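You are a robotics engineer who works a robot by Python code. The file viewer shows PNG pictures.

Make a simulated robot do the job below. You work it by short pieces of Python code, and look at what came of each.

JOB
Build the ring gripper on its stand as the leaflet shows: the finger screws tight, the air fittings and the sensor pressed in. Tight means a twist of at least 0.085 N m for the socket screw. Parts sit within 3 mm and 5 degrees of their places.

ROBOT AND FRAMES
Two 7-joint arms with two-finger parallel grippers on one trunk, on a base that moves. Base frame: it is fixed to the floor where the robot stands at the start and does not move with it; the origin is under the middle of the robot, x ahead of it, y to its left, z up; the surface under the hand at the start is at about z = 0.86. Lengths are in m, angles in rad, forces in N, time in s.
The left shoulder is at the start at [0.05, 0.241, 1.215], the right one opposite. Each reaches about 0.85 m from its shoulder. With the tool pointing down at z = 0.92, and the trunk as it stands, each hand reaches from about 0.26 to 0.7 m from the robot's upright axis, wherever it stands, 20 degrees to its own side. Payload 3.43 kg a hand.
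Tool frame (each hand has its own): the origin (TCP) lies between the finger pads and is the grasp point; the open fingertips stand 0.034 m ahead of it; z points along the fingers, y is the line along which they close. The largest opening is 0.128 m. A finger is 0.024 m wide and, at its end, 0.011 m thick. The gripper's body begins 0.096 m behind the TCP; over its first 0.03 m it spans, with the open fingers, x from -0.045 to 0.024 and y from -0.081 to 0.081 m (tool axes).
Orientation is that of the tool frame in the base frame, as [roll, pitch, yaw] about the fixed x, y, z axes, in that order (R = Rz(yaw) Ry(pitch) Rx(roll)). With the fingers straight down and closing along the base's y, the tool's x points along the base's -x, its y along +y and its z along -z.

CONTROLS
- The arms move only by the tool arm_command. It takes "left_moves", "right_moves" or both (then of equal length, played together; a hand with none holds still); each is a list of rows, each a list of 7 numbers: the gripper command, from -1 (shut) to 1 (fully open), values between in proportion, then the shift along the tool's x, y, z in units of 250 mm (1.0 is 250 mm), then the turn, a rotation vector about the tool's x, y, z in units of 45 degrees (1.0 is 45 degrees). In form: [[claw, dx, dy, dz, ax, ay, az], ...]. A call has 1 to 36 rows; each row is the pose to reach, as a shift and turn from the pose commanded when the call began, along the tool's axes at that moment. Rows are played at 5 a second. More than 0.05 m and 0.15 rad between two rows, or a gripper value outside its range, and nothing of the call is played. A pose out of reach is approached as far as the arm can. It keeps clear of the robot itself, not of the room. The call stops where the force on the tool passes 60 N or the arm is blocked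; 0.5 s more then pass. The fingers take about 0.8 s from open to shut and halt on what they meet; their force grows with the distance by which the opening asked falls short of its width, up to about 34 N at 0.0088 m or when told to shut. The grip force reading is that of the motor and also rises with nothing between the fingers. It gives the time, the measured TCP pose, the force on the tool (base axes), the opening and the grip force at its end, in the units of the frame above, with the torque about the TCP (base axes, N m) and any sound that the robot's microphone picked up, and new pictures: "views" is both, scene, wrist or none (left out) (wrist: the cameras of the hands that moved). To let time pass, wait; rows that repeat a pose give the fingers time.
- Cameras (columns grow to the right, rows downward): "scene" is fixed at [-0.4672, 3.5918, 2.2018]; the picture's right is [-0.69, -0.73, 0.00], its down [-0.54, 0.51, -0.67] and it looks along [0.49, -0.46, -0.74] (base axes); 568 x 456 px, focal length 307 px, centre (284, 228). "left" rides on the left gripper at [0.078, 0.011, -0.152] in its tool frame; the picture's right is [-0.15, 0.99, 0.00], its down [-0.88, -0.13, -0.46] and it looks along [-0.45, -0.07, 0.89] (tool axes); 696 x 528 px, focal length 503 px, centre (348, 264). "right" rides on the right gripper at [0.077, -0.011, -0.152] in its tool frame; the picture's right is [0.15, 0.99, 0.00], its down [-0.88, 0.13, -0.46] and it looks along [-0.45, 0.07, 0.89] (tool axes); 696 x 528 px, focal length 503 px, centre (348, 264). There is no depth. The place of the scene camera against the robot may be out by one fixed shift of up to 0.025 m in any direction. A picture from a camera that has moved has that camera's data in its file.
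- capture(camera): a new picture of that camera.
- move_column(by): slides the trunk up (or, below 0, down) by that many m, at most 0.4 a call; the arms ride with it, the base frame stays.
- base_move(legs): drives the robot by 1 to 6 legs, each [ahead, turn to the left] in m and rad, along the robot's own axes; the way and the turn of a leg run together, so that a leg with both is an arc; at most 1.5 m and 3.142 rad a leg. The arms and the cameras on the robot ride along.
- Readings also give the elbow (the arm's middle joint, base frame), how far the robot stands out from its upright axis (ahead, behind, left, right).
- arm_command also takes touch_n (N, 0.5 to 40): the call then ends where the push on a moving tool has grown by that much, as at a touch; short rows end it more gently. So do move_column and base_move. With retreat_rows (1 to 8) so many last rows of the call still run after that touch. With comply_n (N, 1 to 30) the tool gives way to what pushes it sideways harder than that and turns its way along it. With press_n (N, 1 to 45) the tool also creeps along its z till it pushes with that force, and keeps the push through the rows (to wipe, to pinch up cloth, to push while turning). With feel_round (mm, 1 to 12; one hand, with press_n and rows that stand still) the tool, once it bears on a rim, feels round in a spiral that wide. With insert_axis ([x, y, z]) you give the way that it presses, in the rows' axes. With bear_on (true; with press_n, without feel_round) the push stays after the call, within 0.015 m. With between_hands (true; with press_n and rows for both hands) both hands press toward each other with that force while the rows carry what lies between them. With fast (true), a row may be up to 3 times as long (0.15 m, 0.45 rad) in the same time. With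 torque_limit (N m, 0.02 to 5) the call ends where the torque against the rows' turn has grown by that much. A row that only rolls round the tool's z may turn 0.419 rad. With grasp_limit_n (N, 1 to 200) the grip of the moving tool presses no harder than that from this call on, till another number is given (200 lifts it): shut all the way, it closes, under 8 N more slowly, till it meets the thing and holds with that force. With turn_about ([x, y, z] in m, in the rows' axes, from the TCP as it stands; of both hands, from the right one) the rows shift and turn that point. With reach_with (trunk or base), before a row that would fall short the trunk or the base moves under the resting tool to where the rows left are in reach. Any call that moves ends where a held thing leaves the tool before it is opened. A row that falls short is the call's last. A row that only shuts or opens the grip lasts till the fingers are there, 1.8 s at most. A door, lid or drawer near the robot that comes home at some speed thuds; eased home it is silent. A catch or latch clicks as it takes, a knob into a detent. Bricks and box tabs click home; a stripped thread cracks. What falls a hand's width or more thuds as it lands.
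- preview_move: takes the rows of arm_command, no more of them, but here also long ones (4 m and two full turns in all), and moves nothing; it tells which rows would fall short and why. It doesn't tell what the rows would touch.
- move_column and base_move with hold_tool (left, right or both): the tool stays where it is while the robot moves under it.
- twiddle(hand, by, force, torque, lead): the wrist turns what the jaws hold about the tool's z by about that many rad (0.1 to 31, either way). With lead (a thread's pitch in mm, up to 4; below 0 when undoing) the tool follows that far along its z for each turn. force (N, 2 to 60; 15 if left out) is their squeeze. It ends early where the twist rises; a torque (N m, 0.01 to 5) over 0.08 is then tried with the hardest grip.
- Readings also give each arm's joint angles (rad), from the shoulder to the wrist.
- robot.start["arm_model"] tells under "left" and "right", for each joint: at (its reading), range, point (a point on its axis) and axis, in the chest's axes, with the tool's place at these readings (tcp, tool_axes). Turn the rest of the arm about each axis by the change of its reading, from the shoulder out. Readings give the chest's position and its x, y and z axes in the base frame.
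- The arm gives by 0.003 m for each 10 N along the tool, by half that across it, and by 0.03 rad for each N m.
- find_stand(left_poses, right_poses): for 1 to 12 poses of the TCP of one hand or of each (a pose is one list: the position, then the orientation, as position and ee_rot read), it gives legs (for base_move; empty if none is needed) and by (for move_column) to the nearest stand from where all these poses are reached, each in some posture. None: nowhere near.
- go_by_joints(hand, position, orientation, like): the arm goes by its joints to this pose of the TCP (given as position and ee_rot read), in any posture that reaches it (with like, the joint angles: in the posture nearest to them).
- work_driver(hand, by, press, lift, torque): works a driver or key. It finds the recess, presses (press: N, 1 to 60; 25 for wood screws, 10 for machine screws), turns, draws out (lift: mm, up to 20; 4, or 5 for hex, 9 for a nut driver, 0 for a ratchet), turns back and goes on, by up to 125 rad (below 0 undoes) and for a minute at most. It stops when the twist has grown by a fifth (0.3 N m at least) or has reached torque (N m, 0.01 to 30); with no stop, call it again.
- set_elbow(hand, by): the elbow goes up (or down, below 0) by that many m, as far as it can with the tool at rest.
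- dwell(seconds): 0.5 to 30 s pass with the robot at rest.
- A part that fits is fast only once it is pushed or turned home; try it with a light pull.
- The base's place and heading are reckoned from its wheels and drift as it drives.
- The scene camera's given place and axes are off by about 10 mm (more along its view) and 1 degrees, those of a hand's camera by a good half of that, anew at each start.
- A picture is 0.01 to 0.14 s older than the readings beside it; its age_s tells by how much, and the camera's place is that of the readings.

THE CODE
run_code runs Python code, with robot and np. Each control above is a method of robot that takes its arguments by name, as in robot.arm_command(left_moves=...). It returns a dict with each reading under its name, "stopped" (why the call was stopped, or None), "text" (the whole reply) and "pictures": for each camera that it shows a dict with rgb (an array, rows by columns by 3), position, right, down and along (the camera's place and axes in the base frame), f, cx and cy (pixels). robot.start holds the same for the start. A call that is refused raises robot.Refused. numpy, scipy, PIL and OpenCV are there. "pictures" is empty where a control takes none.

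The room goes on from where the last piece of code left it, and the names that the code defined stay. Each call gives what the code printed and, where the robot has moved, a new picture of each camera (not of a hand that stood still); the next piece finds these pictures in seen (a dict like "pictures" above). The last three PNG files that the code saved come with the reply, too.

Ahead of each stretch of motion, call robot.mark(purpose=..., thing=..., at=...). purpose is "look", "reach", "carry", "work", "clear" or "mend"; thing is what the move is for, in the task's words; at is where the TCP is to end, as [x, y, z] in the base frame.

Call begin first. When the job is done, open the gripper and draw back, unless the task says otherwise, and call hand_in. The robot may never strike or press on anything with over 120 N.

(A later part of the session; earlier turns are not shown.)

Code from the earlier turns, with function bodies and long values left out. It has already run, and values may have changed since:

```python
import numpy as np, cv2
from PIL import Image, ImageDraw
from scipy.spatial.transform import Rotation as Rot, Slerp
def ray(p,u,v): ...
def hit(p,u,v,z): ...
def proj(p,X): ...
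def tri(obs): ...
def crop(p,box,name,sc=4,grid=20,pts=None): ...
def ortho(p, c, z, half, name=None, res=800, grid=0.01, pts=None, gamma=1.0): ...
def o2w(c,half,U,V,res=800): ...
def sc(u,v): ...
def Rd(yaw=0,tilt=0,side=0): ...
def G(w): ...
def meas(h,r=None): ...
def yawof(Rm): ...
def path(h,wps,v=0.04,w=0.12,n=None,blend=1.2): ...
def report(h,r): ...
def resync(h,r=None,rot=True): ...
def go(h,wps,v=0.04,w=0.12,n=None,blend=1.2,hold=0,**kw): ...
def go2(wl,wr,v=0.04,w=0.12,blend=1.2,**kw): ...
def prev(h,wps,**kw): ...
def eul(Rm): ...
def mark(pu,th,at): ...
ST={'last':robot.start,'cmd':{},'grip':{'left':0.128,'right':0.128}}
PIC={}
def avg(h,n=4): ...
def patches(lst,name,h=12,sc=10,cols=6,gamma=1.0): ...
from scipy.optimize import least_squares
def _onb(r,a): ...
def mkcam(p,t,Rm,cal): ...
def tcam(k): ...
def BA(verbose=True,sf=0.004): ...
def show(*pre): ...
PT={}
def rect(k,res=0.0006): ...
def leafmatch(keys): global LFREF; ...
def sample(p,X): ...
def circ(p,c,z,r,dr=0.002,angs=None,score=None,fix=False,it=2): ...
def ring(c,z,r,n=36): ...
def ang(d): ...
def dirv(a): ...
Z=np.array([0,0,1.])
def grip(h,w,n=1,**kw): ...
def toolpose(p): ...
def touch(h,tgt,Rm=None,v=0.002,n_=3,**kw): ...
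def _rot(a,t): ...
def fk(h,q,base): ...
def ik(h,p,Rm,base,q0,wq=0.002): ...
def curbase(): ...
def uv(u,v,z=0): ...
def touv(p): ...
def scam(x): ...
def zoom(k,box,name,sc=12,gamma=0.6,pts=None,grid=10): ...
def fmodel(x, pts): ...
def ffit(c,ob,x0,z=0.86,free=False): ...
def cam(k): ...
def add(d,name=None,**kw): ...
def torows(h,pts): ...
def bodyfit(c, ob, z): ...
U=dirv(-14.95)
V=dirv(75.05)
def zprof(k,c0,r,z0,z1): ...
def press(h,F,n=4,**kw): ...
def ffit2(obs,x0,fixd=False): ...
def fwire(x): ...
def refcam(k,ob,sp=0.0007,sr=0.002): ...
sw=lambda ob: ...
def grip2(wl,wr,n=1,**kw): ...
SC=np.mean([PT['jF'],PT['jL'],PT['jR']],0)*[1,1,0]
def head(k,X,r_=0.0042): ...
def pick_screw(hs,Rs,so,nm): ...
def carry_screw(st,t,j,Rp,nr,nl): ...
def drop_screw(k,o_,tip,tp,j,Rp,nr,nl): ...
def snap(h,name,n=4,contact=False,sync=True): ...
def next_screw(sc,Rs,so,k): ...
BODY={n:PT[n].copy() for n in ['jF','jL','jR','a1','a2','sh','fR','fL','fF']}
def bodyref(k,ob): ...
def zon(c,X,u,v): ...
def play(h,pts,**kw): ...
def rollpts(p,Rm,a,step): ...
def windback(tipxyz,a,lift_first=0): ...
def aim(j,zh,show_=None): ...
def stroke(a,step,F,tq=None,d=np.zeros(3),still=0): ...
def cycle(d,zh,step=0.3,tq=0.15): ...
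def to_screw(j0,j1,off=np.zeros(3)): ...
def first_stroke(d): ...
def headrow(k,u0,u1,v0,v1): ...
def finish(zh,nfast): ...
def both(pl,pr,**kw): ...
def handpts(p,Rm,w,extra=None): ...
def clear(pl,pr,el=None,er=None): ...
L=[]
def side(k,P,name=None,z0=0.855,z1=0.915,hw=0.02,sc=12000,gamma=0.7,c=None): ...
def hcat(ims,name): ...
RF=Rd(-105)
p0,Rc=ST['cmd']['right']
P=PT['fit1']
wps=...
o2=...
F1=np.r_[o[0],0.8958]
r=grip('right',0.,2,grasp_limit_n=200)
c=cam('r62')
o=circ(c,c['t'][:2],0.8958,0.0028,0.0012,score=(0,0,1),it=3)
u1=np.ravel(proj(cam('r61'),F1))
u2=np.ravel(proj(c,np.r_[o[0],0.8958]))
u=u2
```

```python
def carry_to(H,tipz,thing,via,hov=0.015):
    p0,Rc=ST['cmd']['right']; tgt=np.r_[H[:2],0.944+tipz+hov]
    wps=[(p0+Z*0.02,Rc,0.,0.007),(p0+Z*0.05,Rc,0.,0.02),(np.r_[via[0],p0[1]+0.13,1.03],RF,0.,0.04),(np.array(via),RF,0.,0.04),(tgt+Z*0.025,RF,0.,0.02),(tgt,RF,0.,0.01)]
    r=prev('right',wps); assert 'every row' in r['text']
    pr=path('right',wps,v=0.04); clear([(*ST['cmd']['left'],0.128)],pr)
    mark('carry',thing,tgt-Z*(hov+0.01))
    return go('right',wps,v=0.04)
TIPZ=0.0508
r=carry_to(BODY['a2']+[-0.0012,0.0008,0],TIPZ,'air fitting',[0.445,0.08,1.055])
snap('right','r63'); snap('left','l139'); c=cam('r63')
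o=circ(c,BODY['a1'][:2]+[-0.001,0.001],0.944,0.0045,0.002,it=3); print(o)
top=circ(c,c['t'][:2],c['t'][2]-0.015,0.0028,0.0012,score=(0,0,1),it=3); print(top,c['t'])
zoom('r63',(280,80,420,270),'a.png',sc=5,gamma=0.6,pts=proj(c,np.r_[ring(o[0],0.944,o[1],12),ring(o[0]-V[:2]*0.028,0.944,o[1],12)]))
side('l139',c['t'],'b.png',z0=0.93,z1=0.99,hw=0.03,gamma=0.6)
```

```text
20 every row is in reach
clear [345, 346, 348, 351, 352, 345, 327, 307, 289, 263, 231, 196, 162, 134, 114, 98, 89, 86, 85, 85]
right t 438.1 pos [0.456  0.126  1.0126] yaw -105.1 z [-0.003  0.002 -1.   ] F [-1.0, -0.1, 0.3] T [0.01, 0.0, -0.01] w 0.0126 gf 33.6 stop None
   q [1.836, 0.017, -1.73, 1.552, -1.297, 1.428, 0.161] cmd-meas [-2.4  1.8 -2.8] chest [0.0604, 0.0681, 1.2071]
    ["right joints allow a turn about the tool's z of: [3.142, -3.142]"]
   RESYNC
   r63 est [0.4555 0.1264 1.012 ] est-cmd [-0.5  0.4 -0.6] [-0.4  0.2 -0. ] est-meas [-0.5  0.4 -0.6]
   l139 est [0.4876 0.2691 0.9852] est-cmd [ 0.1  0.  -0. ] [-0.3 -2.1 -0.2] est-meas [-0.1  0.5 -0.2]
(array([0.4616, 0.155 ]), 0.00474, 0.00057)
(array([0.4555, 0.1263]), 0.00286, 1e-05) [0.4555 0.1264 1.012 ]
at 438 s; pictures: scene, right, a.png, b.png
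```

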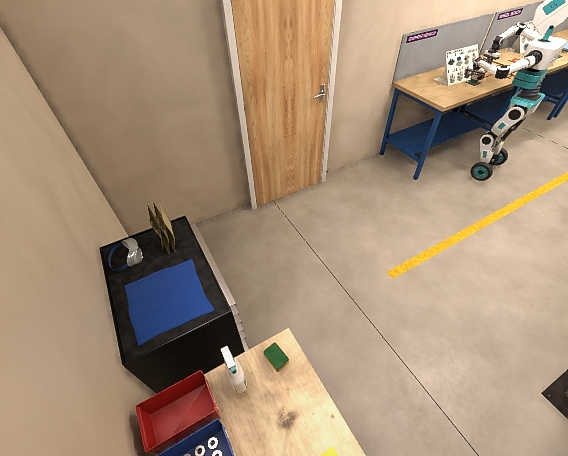

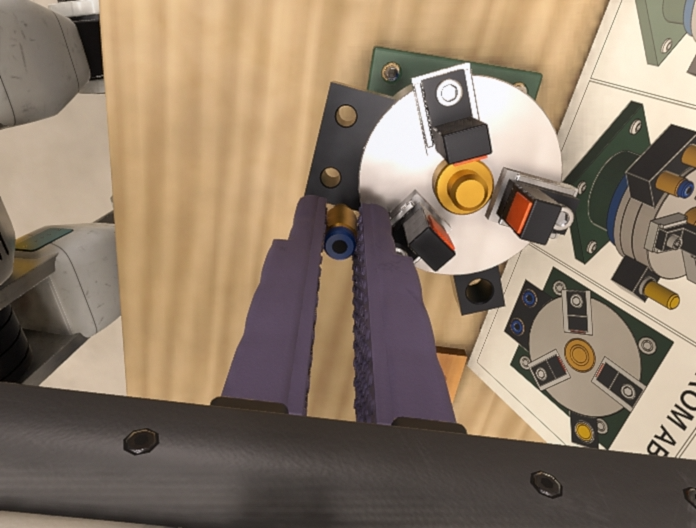

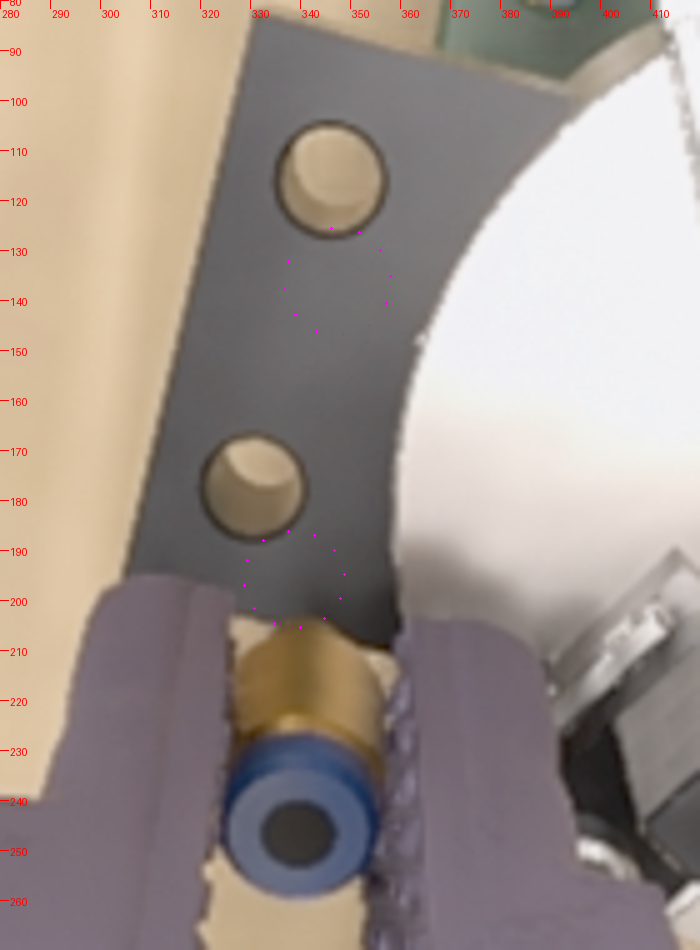

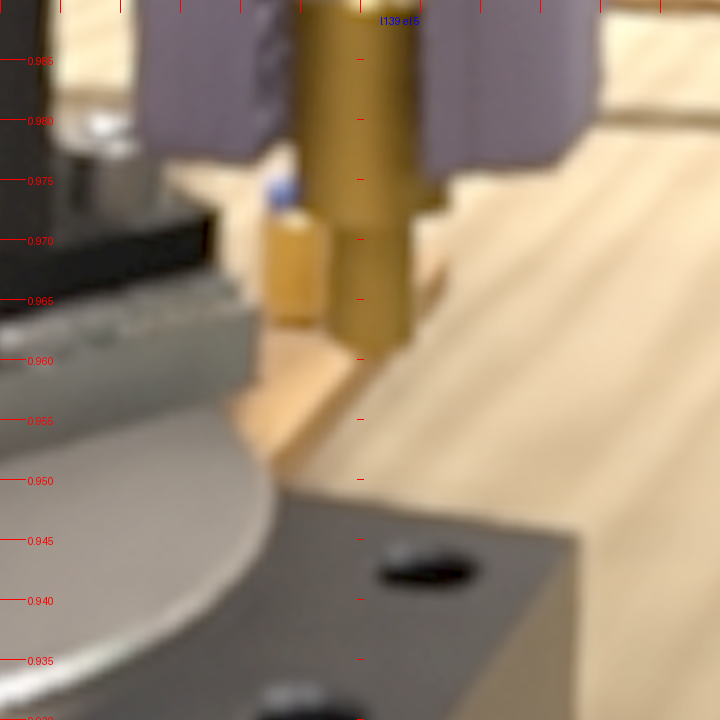

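```python
names=['st_b1','st_b2','st_c','st_b0','st_b3']
pts=np.array([PT[n] for n in names]+[BODY[n] for n in ('a1','a2','sh','ctr')]+[BODY[n]-Z*0.0035 for n in ('hF','hL','hR')])
zoom('r63',(290,30,600,330),'a.png',sc=4,gamma=0.8,pts=proj(c,np.r_[pts,ring(SC,0.948,0.045,60)]),grid=20)
cl=cam('l139'); zoom('l139',(235,95,465,370),'b.png',sc=4,gamma=0.7,pts=proj(cl,np.r_[pts,ring(SC,0.948,0.045,60)]),grid=20)
cl0=cam('l42'); zoom('l42',(235,95,465,370),'c.png',sc=4,gamma=0.7,pts=proj(cl0,np.r_[pts,ring(SC,0.948,0.045,60)]),grid=20)
print(proj(c,pts).round(1)); print(ST['last']['robot x, y, heading'] if 'robot x, y, heading' in ST['last'] else ST['last'].keys())
```

```text
[[391.   73. ]
 [518.1  93.4]
 [375.8  44.5]
 [369.2 196.4]
 [482.9 212.5]
 [348.2 138.1]
 [340.1 197.6]
 [495.1 285.1]
 [476.9 206.4]
 [568.  218.2]
 [448.7 114. ]
 [412.9 271.7]]
[0.065, 0.0675, -0.024]
at 438 s; pictures: a.png, b.png, c.png
```

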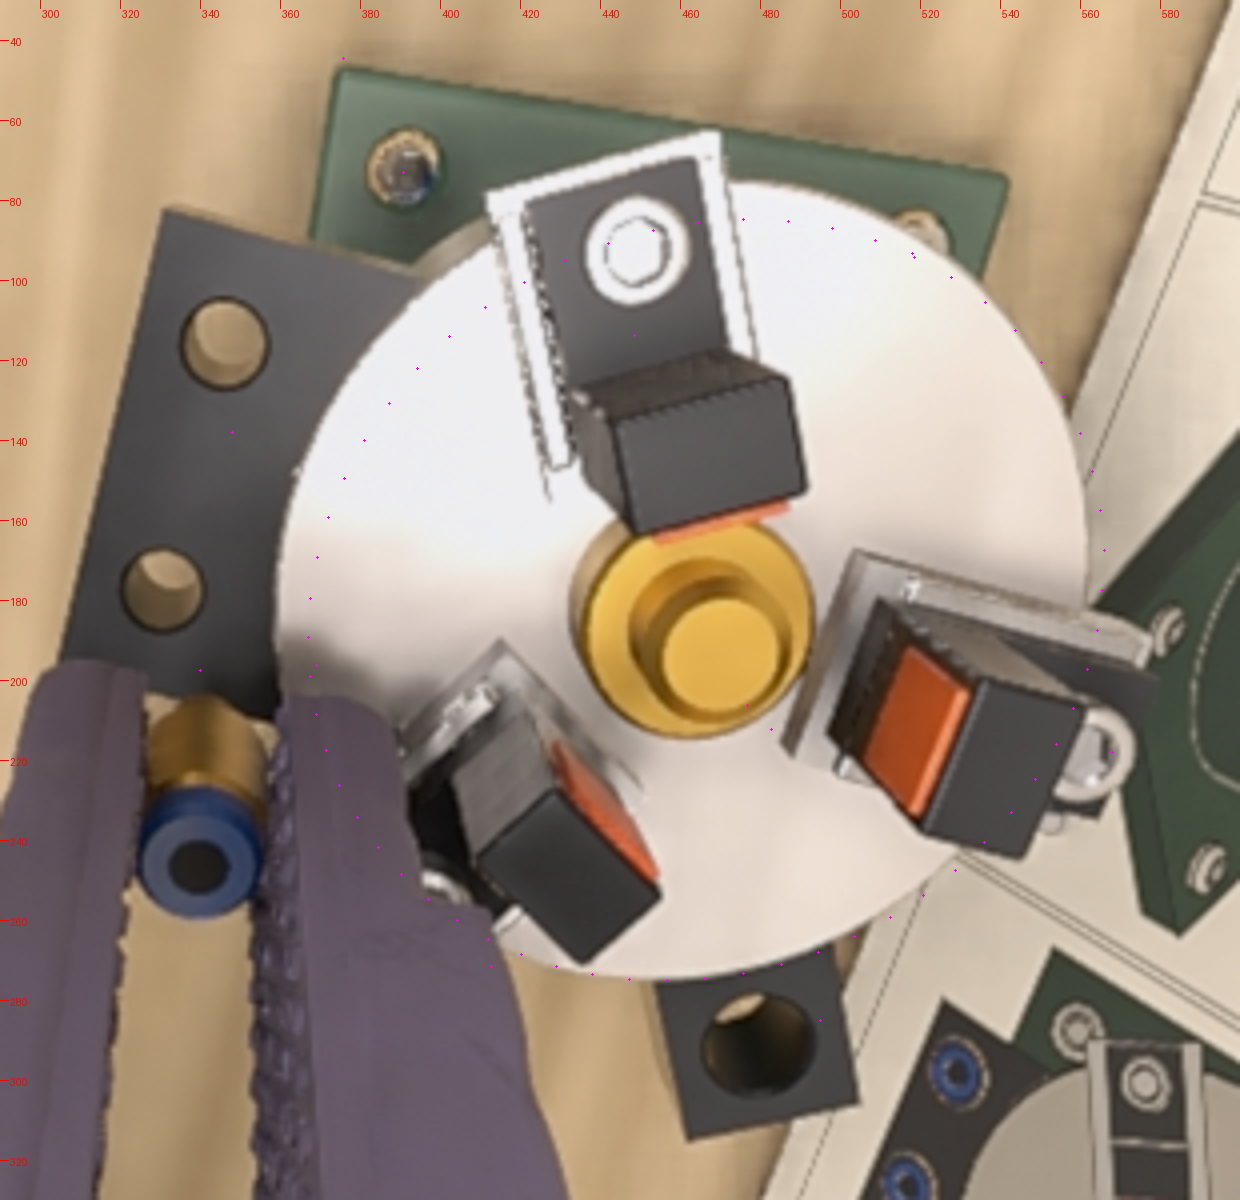

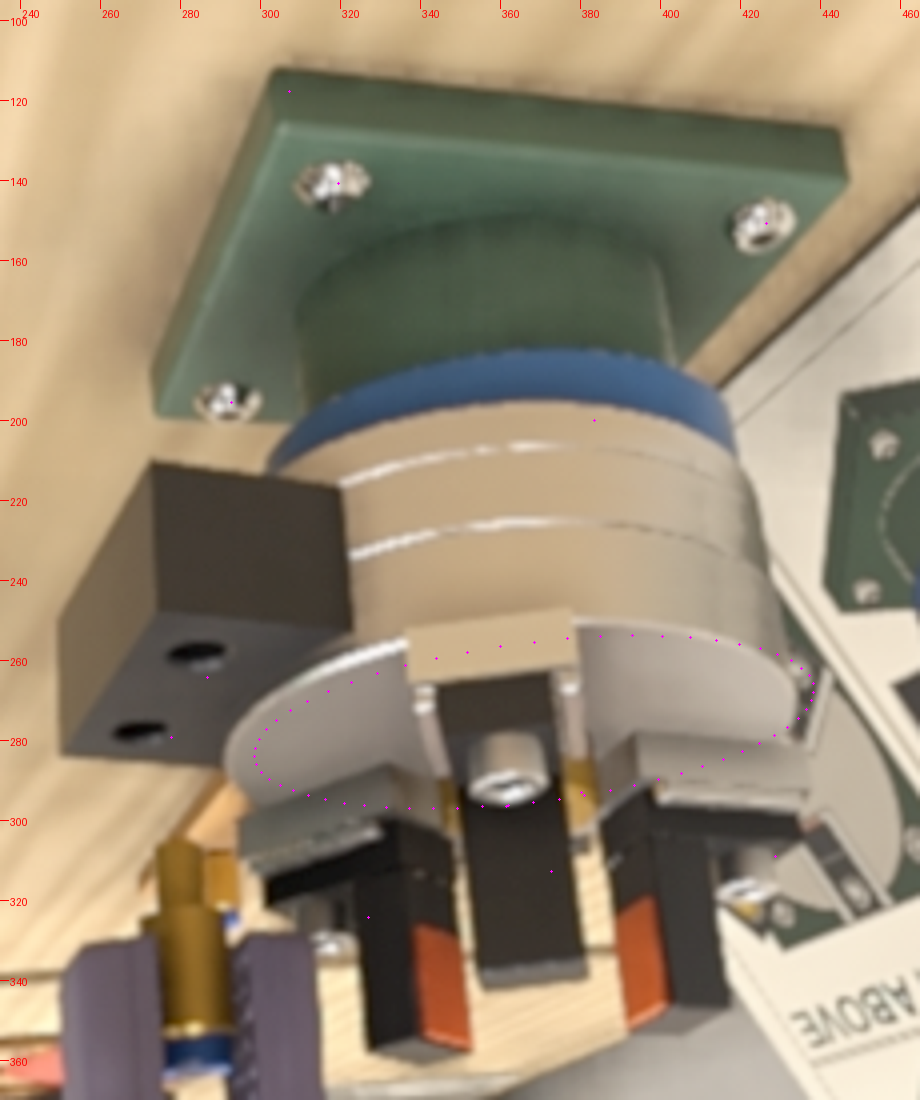

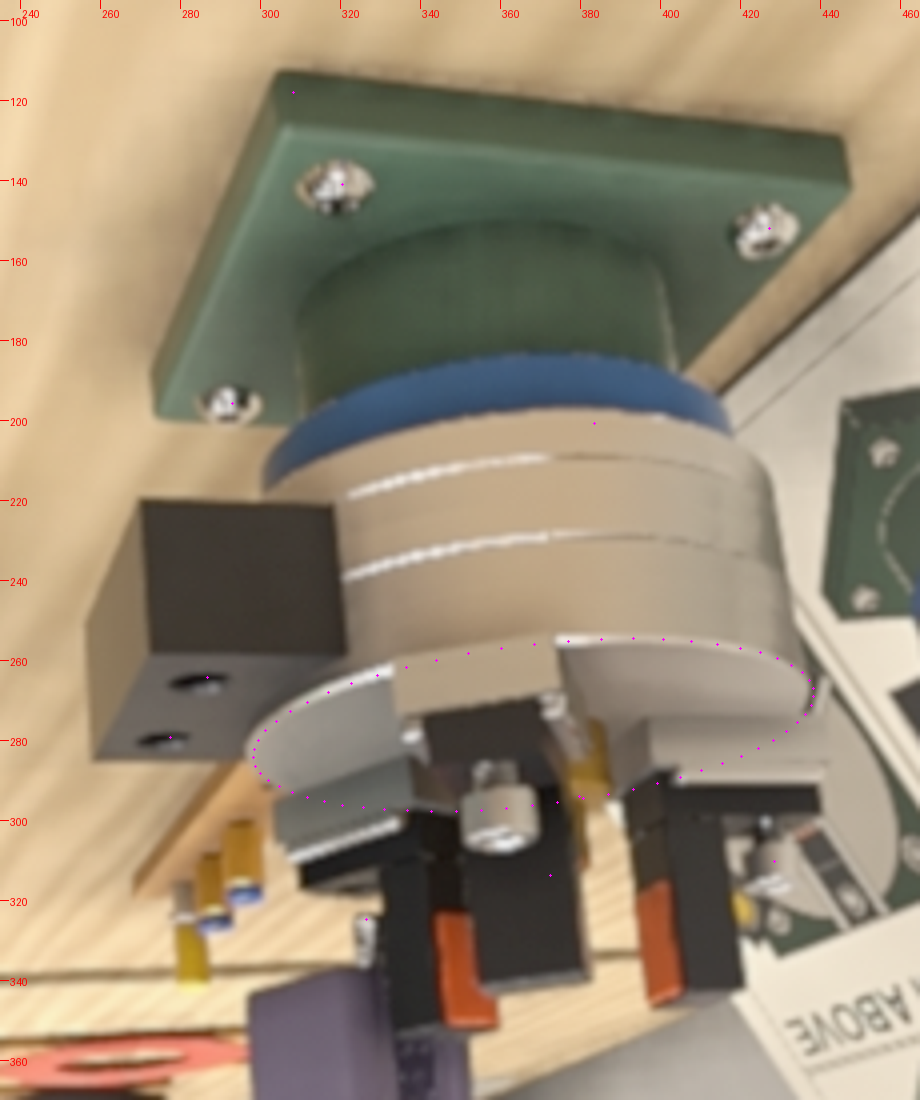

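```python
B0=dict(BODY)
for n in ('hF','hL','hR'): B0[n]=np.r_[BODY[n][:2],0.9697]
def body6(obs,tilt=True,cams=None):
    T=lambda d,X:(X-SC-Z*0.912)@Rot.from_rotvec(d[3:]).as_matrix().T+SC+Z*0.912+d[:3]
    cs={k:(cams[k] if cams and k in cams else cam(k)) for k in obs}
    def res(d): return np.r_[np.concatenate([(proj(cs[k],T(d,np.array([B0[n] for n in ob])))-np.array(list(ob.values()))).ravel() for k,ob in obs.items()])/0.5,d[:2]/0.02,d[2]/(0.01 if tilt else 0.0004),d[3:5]/(0.1 if tilt else 1e-4)]
    s=least_squares(res,np.zeros(6),x_scale=1e-3); d=s.x
    print(list(obs),'du,dv,dz mm',(1e3*np.array([d[:3]@U,d[:3]@V,d[2]])).round(1),'rot about U,V,Z deg',np.degrees([d[3:]@U,d[3:]@V,d[5]]).round(2),(s.fun[:-5]*0.5).round(1))
    return d,(lambda X:T(d,np.array(X)))
print(SC)
ob={'r63':{'a1':(346.2,115.7),'a2':(330.6,177.3),'sh':(479.5,290.8),'hL':(449,92.6),'hF':(562,218.3)},'l139':{'a1':(284,257.7),'a2':(269.7,277.3),'hL':(362,291.3)}}
d,T=body6(ob); d2,T2=body6(ob,False)
allp=lambda T:T(np.r_[np.array([B0[n] for n in ('a1','a2','sh','ctr','hF','hL','hR')]),ring(SC,0.948,0.0455,60)])
stp=np.array([PT[n] for n in ('st_b0','st_b1','st_b2','st_b3')])
I=lambda X:X
zoom('l135',(170,20,410,280),'a.png',sc=4,gamma=0.8,pts=proj(cam('l135'),np.r_[allp(I),stp]),grid=20)
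zoom('r55',(220,90,460,350),'b.png',sc=4,gamma=0.8,pts=proj(cam('r55'),np.r_[allp(I),stp]),grid=20)
zoom('r55',(220,90,460,350),'c.png',sc=4,gamma=0.8,pts=proj(cam('r55'),np.r_[allp(T),stp]),grid=20)
```

```text
[0.5126 0.1262 0.    ]
['r63', 'l139'] du,dv,dz mm [-3.2  0.3  4. ] rot about U,V,Z deg [-5.42 -3.1  -6.37] [-1.   0.  -0.5  0.2  0.5  0.2 -0.7 -0.3 -1.6 -0.2  1.5 -0.   2.   0.1
  1.2  0.3]
['r63', 'l139'] du,dv,dz mm [-4.4  4.   0.8] rot about U,V,Z deg [-0.   -0.   -5.66] [-1.2  0.2  0.3 -0.4 -1.2 -9.6  1.3  5.8 -3.7 -1.   1.6  2.5  2.4 -1.4
  2.   3.9]
at 438 s; pictures: a.png, b.png, c.png
```

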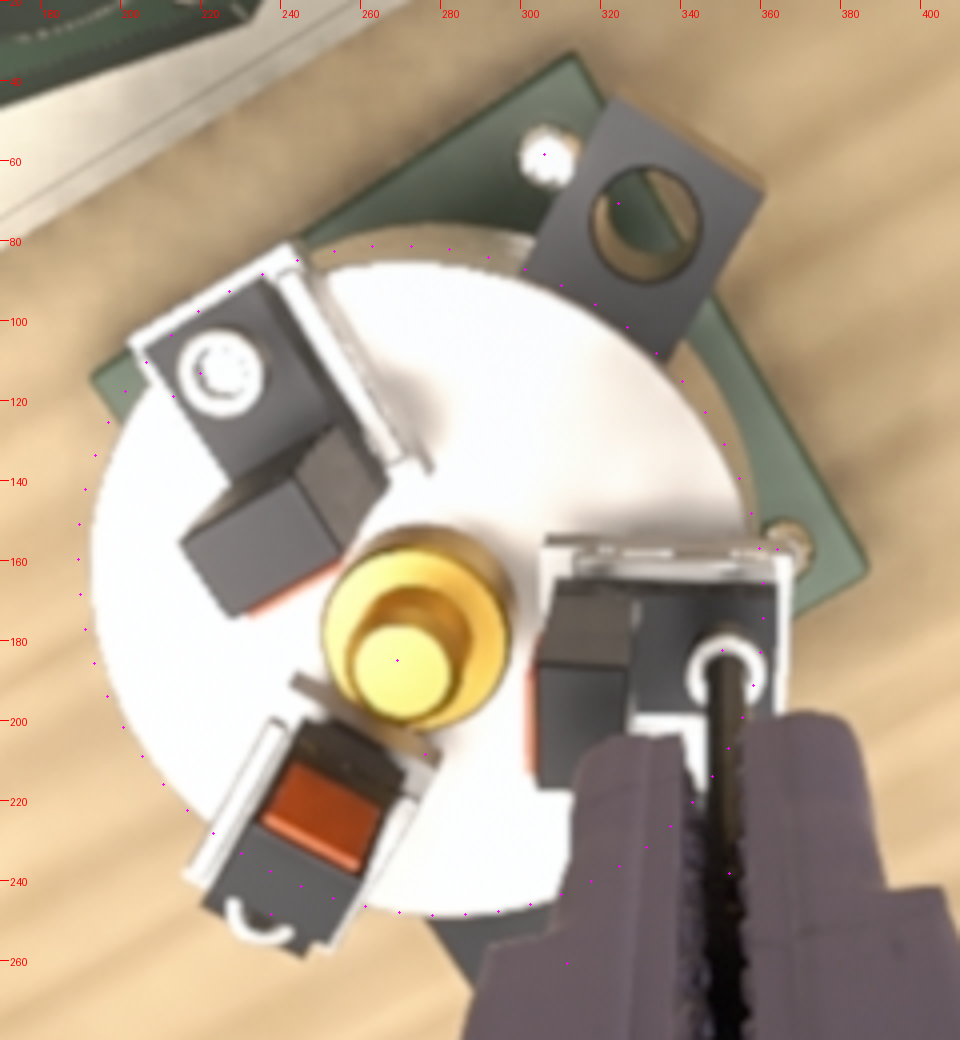

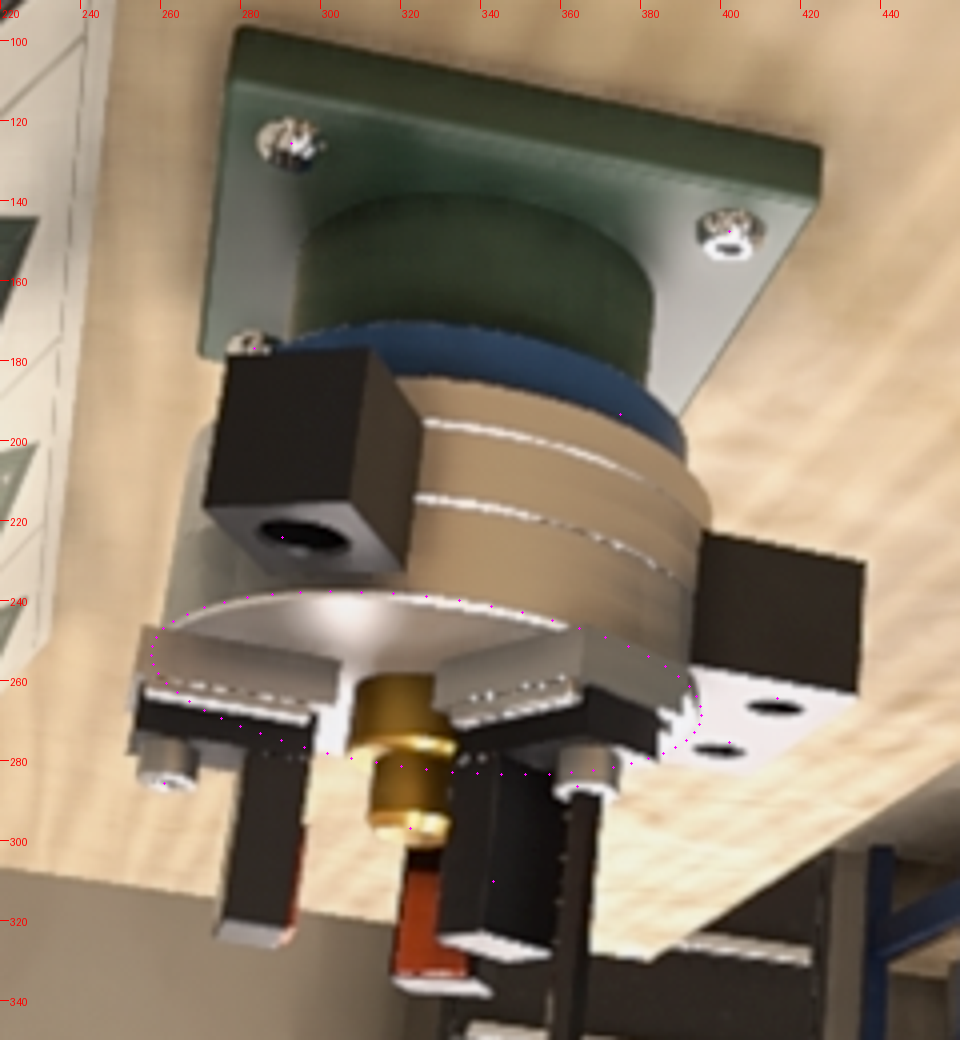

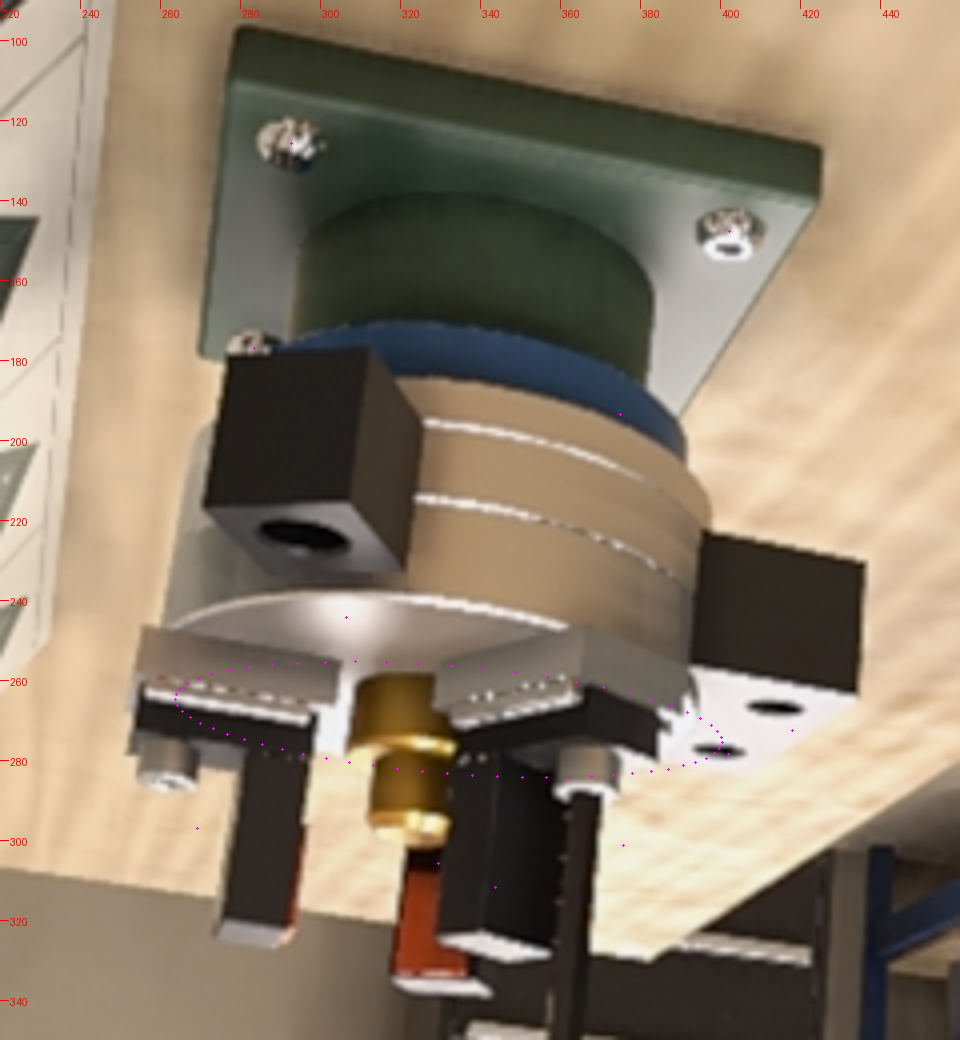

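```python
zoom('r56',(150,0,345,110),'a.png',sc=6,gamma=0.7,pts=proj(cam('r56'),allp(T)),grid=20)
zoom('l137',(0,0,130,170),'b.png',sc=6,gamma=0.7,pts=proj(cam('l137'),allp(T)),grid=20)
rel=lambda X:np.round([(X-SC)@U,(X-SC)@V,X[2]],4)
for n in ('pL','pR'): X=np.r_[PT[n][:2],0.912]; print(n,rel(X),rel(T(X)))
A=tri([(cam('r63'),331,82),(cam('l139'),274.5,247.5)]); print('outer top corner',A,rel(A[0]))
Bq=tri([(cam('r63'),394,98),(cam('l139'),323,253)]); print('inner top',Bq,rel(Bq[0]))
for z in (0.916,0.918,0.92,0.922): print(z,proj(cam('l139'),np.r_[A[0][:2]-(0.942-z)*(V*0.094-U*0.054)[:2],z]))
print('nominal corner',rel(hit(cam('l42'),272.5,258,0.944)))
a=PIC['l42']['rgb'][165:235,290:435]; b=PIC['l139']['rgb'][165:235,290:435]; Image.fromarray(np.vstack([a,b])).resize((145*7,140*7),Image.BICUBIC).save('c.png')
```

```text
pL [0.0002 0.0293 0.912 ] [0.0004 0.0292 0.9134]
pR [ 0.0005 -0.0288  0.912 ] [-0.0059 -0.0283  0.9187]
outer top corner (array([0.4568, 0.1783, 0.9416]), [0.0003, 0.0003]) [-0.0673  0.0359  0.9416]
inner top (array([0.483 , 0.1689, 0.9436]), [0.0003, 0.0003]) [-0.0396  0.0337  0.9436]
0.916 [273.9019 206.4613]
0.918 [273.9961 209.555 ]
0.92 [274.0909 212.6671]
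0.922 [274.1862 215.7975]
nominal corner [-0.067   0.0257  0.944 ]
at 438 s; pictures: a.png, b.png, c.png
```

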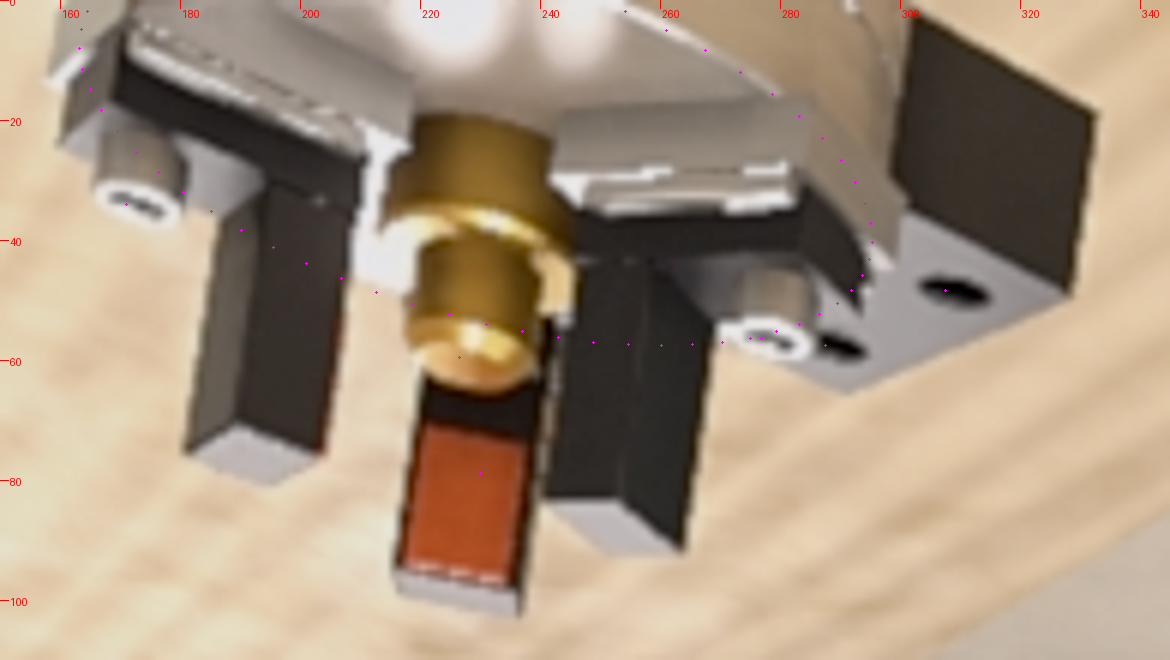

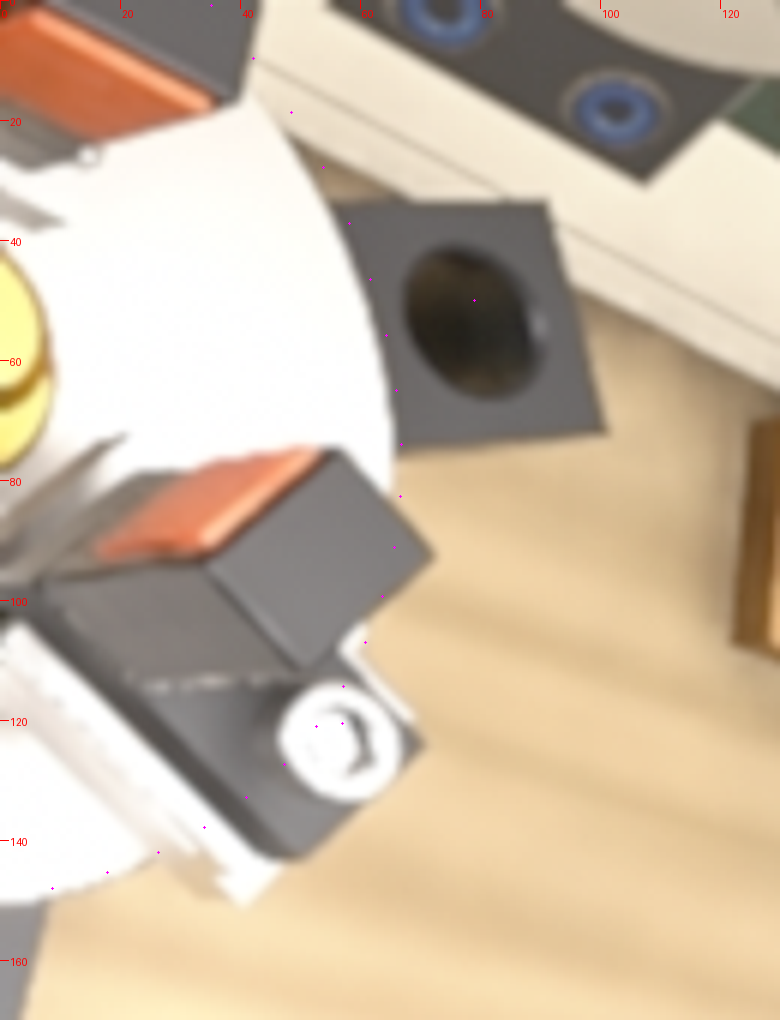

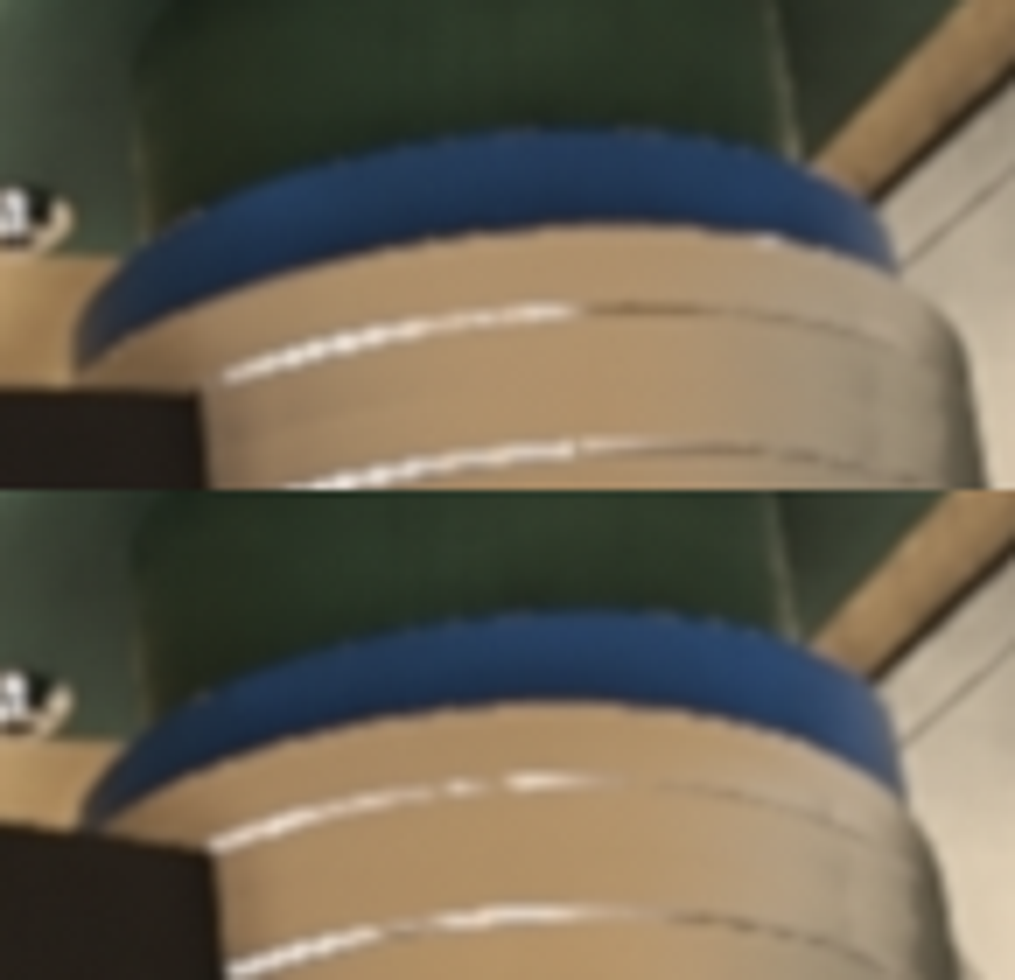

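```python
RP=Rd(-103,45); S=lambda u,v,z:SC+U*u+V*v+Z*z
wps=[(S(-0.058,0.100,0.955),RP,0.,0.012),(S(-0.057,0.073,0.9465),RP,0.,0.008)]
pl=path('left',wps,v=0.012,w=0.08); clear(pl,[(*ST['cmd']['right'],0.013)])
r=prev('left',wps)
if 'every row' in r['text']:
    mark('mend','body of the ring gripper',S(-0.057,0.057,0.9465))
    r=go('left',wps,v=0.012,w=0.08)
    snap('left','l140'); snap('right','r64'); c=cam('r64'); cl=cam('l140')
    tip=cl['t']+np.array([[-0.012,y,0.034] for y in np.linspace(-0.011,0.011,7)])@cl['R'].T; print(rel(tip[0]),rel(tip[-1]))
    zoom('r64',(290,10,600,330),'a.png',sc=3,gamma=0.8,pts=proj(c,np.r_[tip,allp(T)]),grid=20)
```

```text
clear [84, 84, 83, 82, 81, 78, 75, 70, 66, 64, 63]
10 every row is in reach
left t 440.7 pos [0.4752 0.2113 0.9452] yaw -102.9 z [-0.158 -0.69  -0.706] F [0.8, 0.7, 1.3] T [0.02, 0.02, -0.02] w 0.0 gf 23.4 stop None
   q [1.129, 1.051, -1.304, 1.791, 2.07, -1.157, -1.236] cmd-meas [1.1 0.2 1.3] chest [0.061, 0.067, 1.2078]
    ["left joints allow a turn about the tool's z of: [1.745, -4.712]"]
   l140 est [0.4753 0.211  0.946 ] est-cmd [-1.  -0.5 -0.5] [-1.1  1.2  1.6] est-meas [ 0.1 -0.3  0.8]
   r64 est [0.4553 0.1266 1.0118] est-cmd [-0.2  0.1 -0.3] [-0.3  0.1  0. ] est-meas [-0.6  0.6 -0.7]
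[-0.0677  0.0393  0.9305] [-0.0457  0.0401  0.9305]
at 441 s; pictures: scene, left, a.png
```

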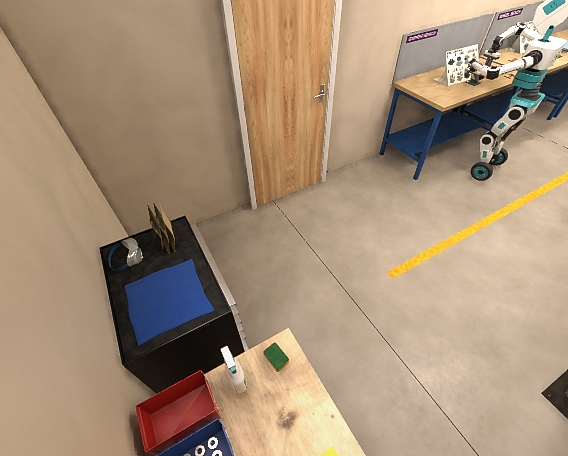

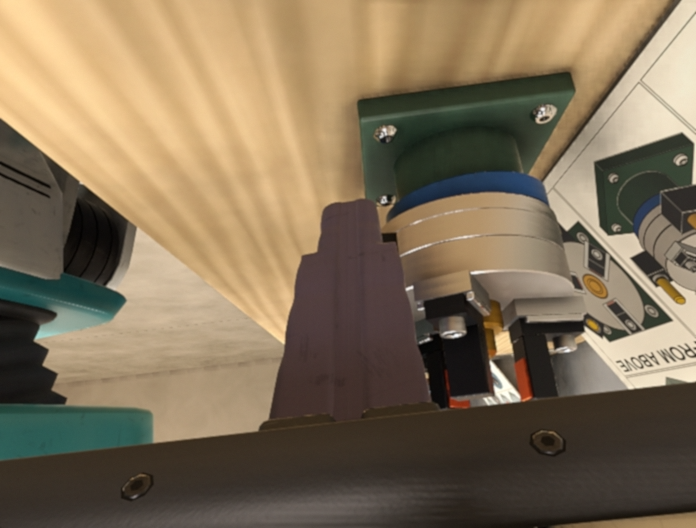

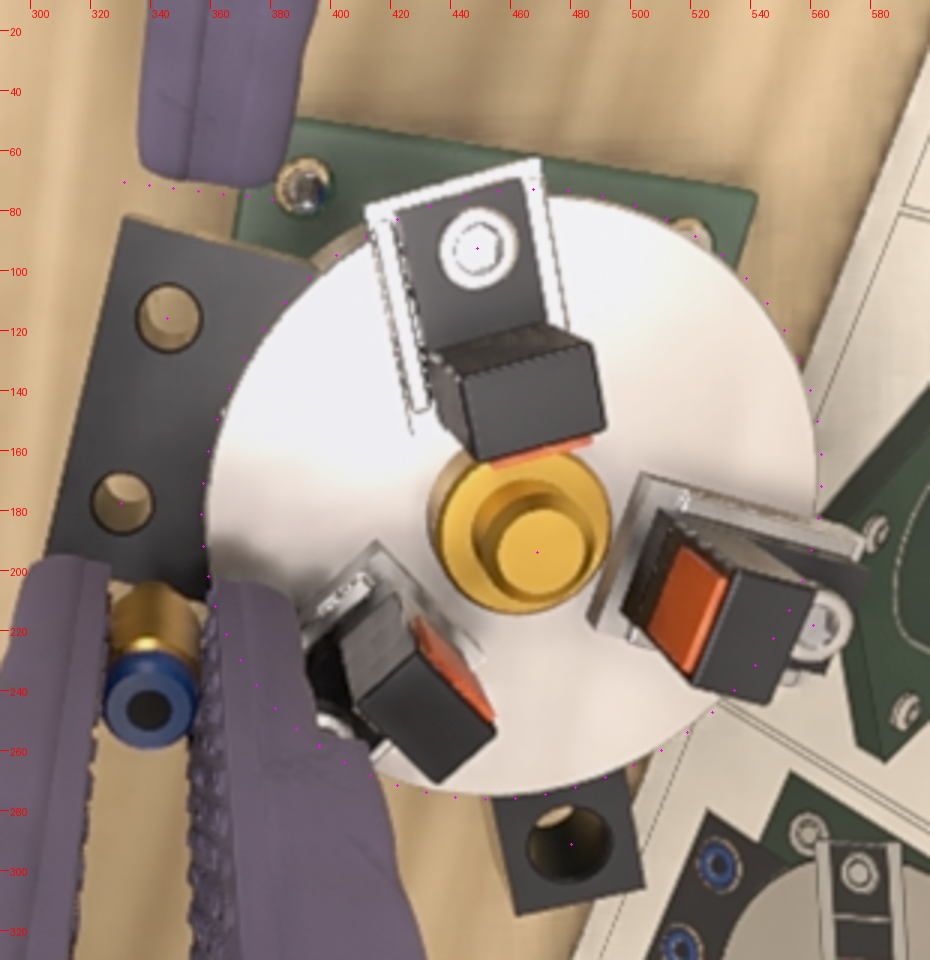

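```python
p0,Rc=ST['cmd']['left']
r=touch('left',p0-V*0.0135,Rc,v=0.0012,n_=8); print([l for l in r['text'].split('\n') if 'sound' in l or 'heard' in l or 'click' in l or 'thud' in l])
snap('left','l141',contact=True); snap('right','r65'); c=cam('r65')
zoom('r65',(290,10,600,330),'a.png',sc=3,gamma=0.8,pts=proj(c,np.r_[allp(I),stp]),grid=20)
```

```text
left t 443.2 pos [0.4736 0.2008 0.9459] yaw -102.9 z [-0.156 -0.688 -0.709] F [0.5, 3.2, 0.0] T [0.04, -0.01, 0.01] w 0.0 gf 23.7 stop None
   q [1.131, 1.03, -1.307, 1.81, 2.046, -1.14, -1.199] cmd-meas [-1.8 -2.9  0.1] chest [0.0611, 0.0671, 1.2078]
    ["left joints allow a turn about the tool's z of: [1.745, -4.712]"]
[]
   l141 est [0.4735 0.1997 0.9457] est-cmd [ 1.7  1.8 -0.3] [ 2.  -2.5  1.8] est-meas [-0.1 -1.1 -0.2]
   r65 est [0.4554 0.1267 1.0117] est-cmd [ 0.1  0.1 -0.1] [-0.3  0.1  0. ] est-meas [-0.7  0.6 -0.8]
at 443 s; pictures: scene, left, a.png
```

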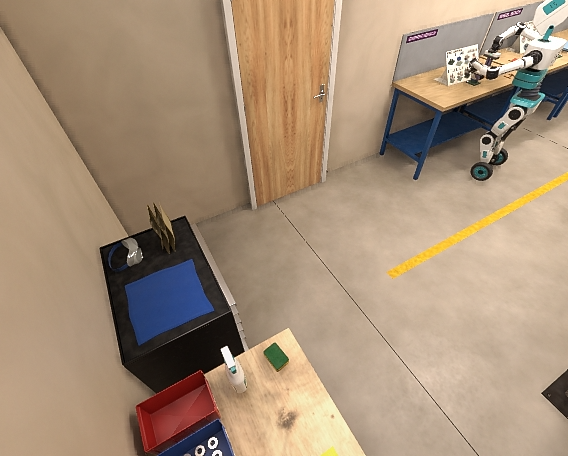

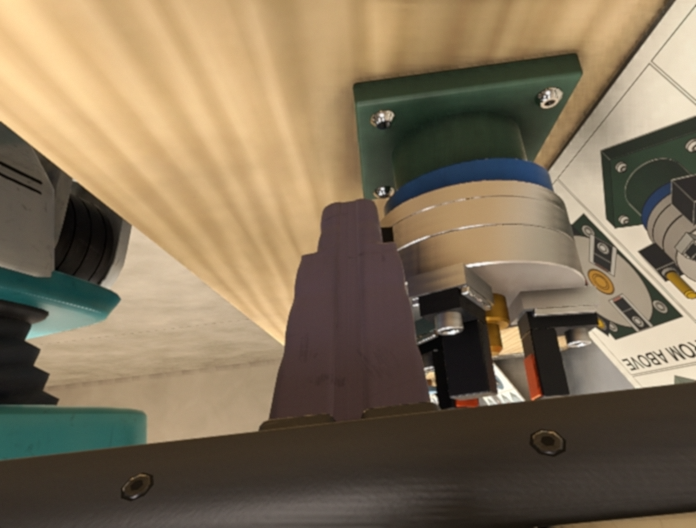

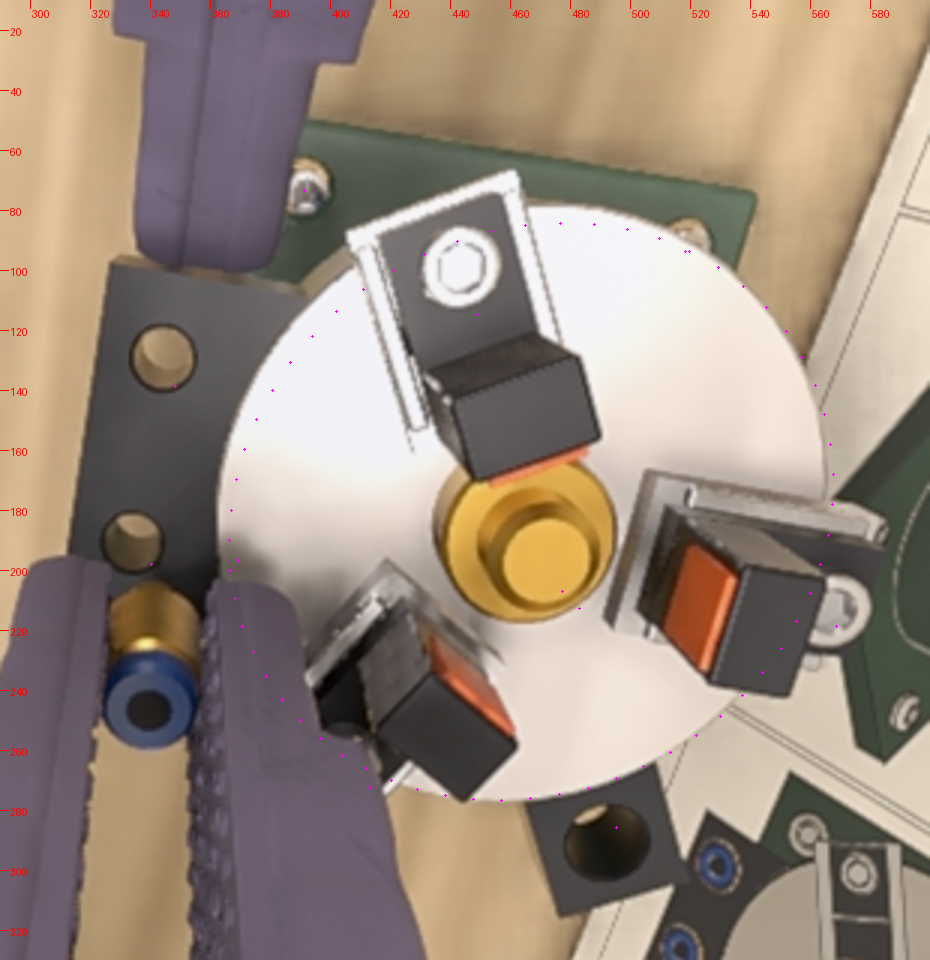

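```python
def track(k0,k1,u,h=14,s=25,g=None):
    a=PIC[k0]['rgb'].astype('f4'); b=PIC[k1]['rgb'].astype('f4'); g=u if g is None else g
    t=cv2.getRectSubPix(a,(2*h+1,2*h+1),(u[0]-0.5,u[1]-0.5)); w=cv2.getRectSubPix(b,(2*(h+s)+1,2*(h+s)+1),(g[0]-0.5,g[1]-0.5))
    m=cv2.matchTemplate(w,t,cv2.TM_CCOEFF_NORMED); j,i=np.unravel_index(m[1:-1,1:-1].argmax(),m[1:-1,1:-1].shape); i+=1;j+=1
    q=lambda a,b,c:0.5*(a-c)/(a-2*b+c)
    return (round(float(g[0]+i-s+q(*m[j,i-1:i+2])),2),round(float(g[1]+j-s+q(*m[j-1:j+2,i])),2))
ob63=ob['r63']
g={'a1':(344.3,129),'a2':(334.3,190),'sh':(492.3,290.3),'hL':(443.7,98.7),'hF':(567.5,213)}
ob65={n:track('r63','r65',ob63[n],13,4,g[n]) for n in g}; print(ob65)
ol={'hL':(449.5,330.5),'hF':(581,343)}
patches([('r65',*v) for v in ob65.values()]+[('l141',*v) for v in ol.values()],'a.png',h=20,sc=8,cols=4,gamma=0.7)
d,T=body6({'r63':ob63})
for o_ in ({'r65':ob65},{'r65':ob65,'l141':ol}):
    d,T=body6(o_)
    for n in ('pL','pR'): X=np.r_[PT[n][:2],0.912]; print(n,rel(X),rel(T(X)))
cl=cam('l141'); zoom('l141',(350,50,630,410),'b.png',sc=3,gamma=0.7,pts=proj(cl,np.r_[allp(T),stp,ring(SC,0.9,0.04,60)]),grid=20)
```

```text
{'a1': (344.43, 129.07), 'a2': (334.3, 190.22), 'sh': (491.4, 290.37), 'hL': (443.55, 98.92), 'hF': (568.01, 213.21)}
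['r63'] du,dv,dz mm [-3.1  0.5  4.3] rot about U,V,Z deg [-5.15 -2.9  -6.46] [-0.4 -0.2 -0.   0.1  0.9  0.1  0.5 -0.1 -0.9  0.2]
['r65'] du,dv,dz mm [-1.7 -0.3  3.8] rot about U,V,Z deg [-5.28 -2.64 -1.62] [-0.3 -0.4 -0.2  0.2  1.1 -0.   0.6 -0.1 -1.1  0.3]
pL [0.0002 0.0293 0.912 ] [-0.0006  0.0289  0.9131]
pR [ 0.0005 -0.0288  0.912 ] [-0.0021 -0.029   0.9185]
['r65', 'l141'] du,dv,dz mm [-1.6 -0.4  3.3] rot about U,V,Z deg [-5.24 -3.02 -1.38] [-0.6 -0.1 -0.2  0.3  1.2 -0.4 -0.7 -0.  -1.8 -0.2  2.2 -0.3 -0.1  0.7]
pL [0.0002 0.0293 0.912 ] [-0.0006  0.0288  0.9127]
pR [ 0.0005 -0.0288  0.912 ] [-0.0018 -0.029   0.918 ]
at 443 s; pictures: a.png, b.png
```

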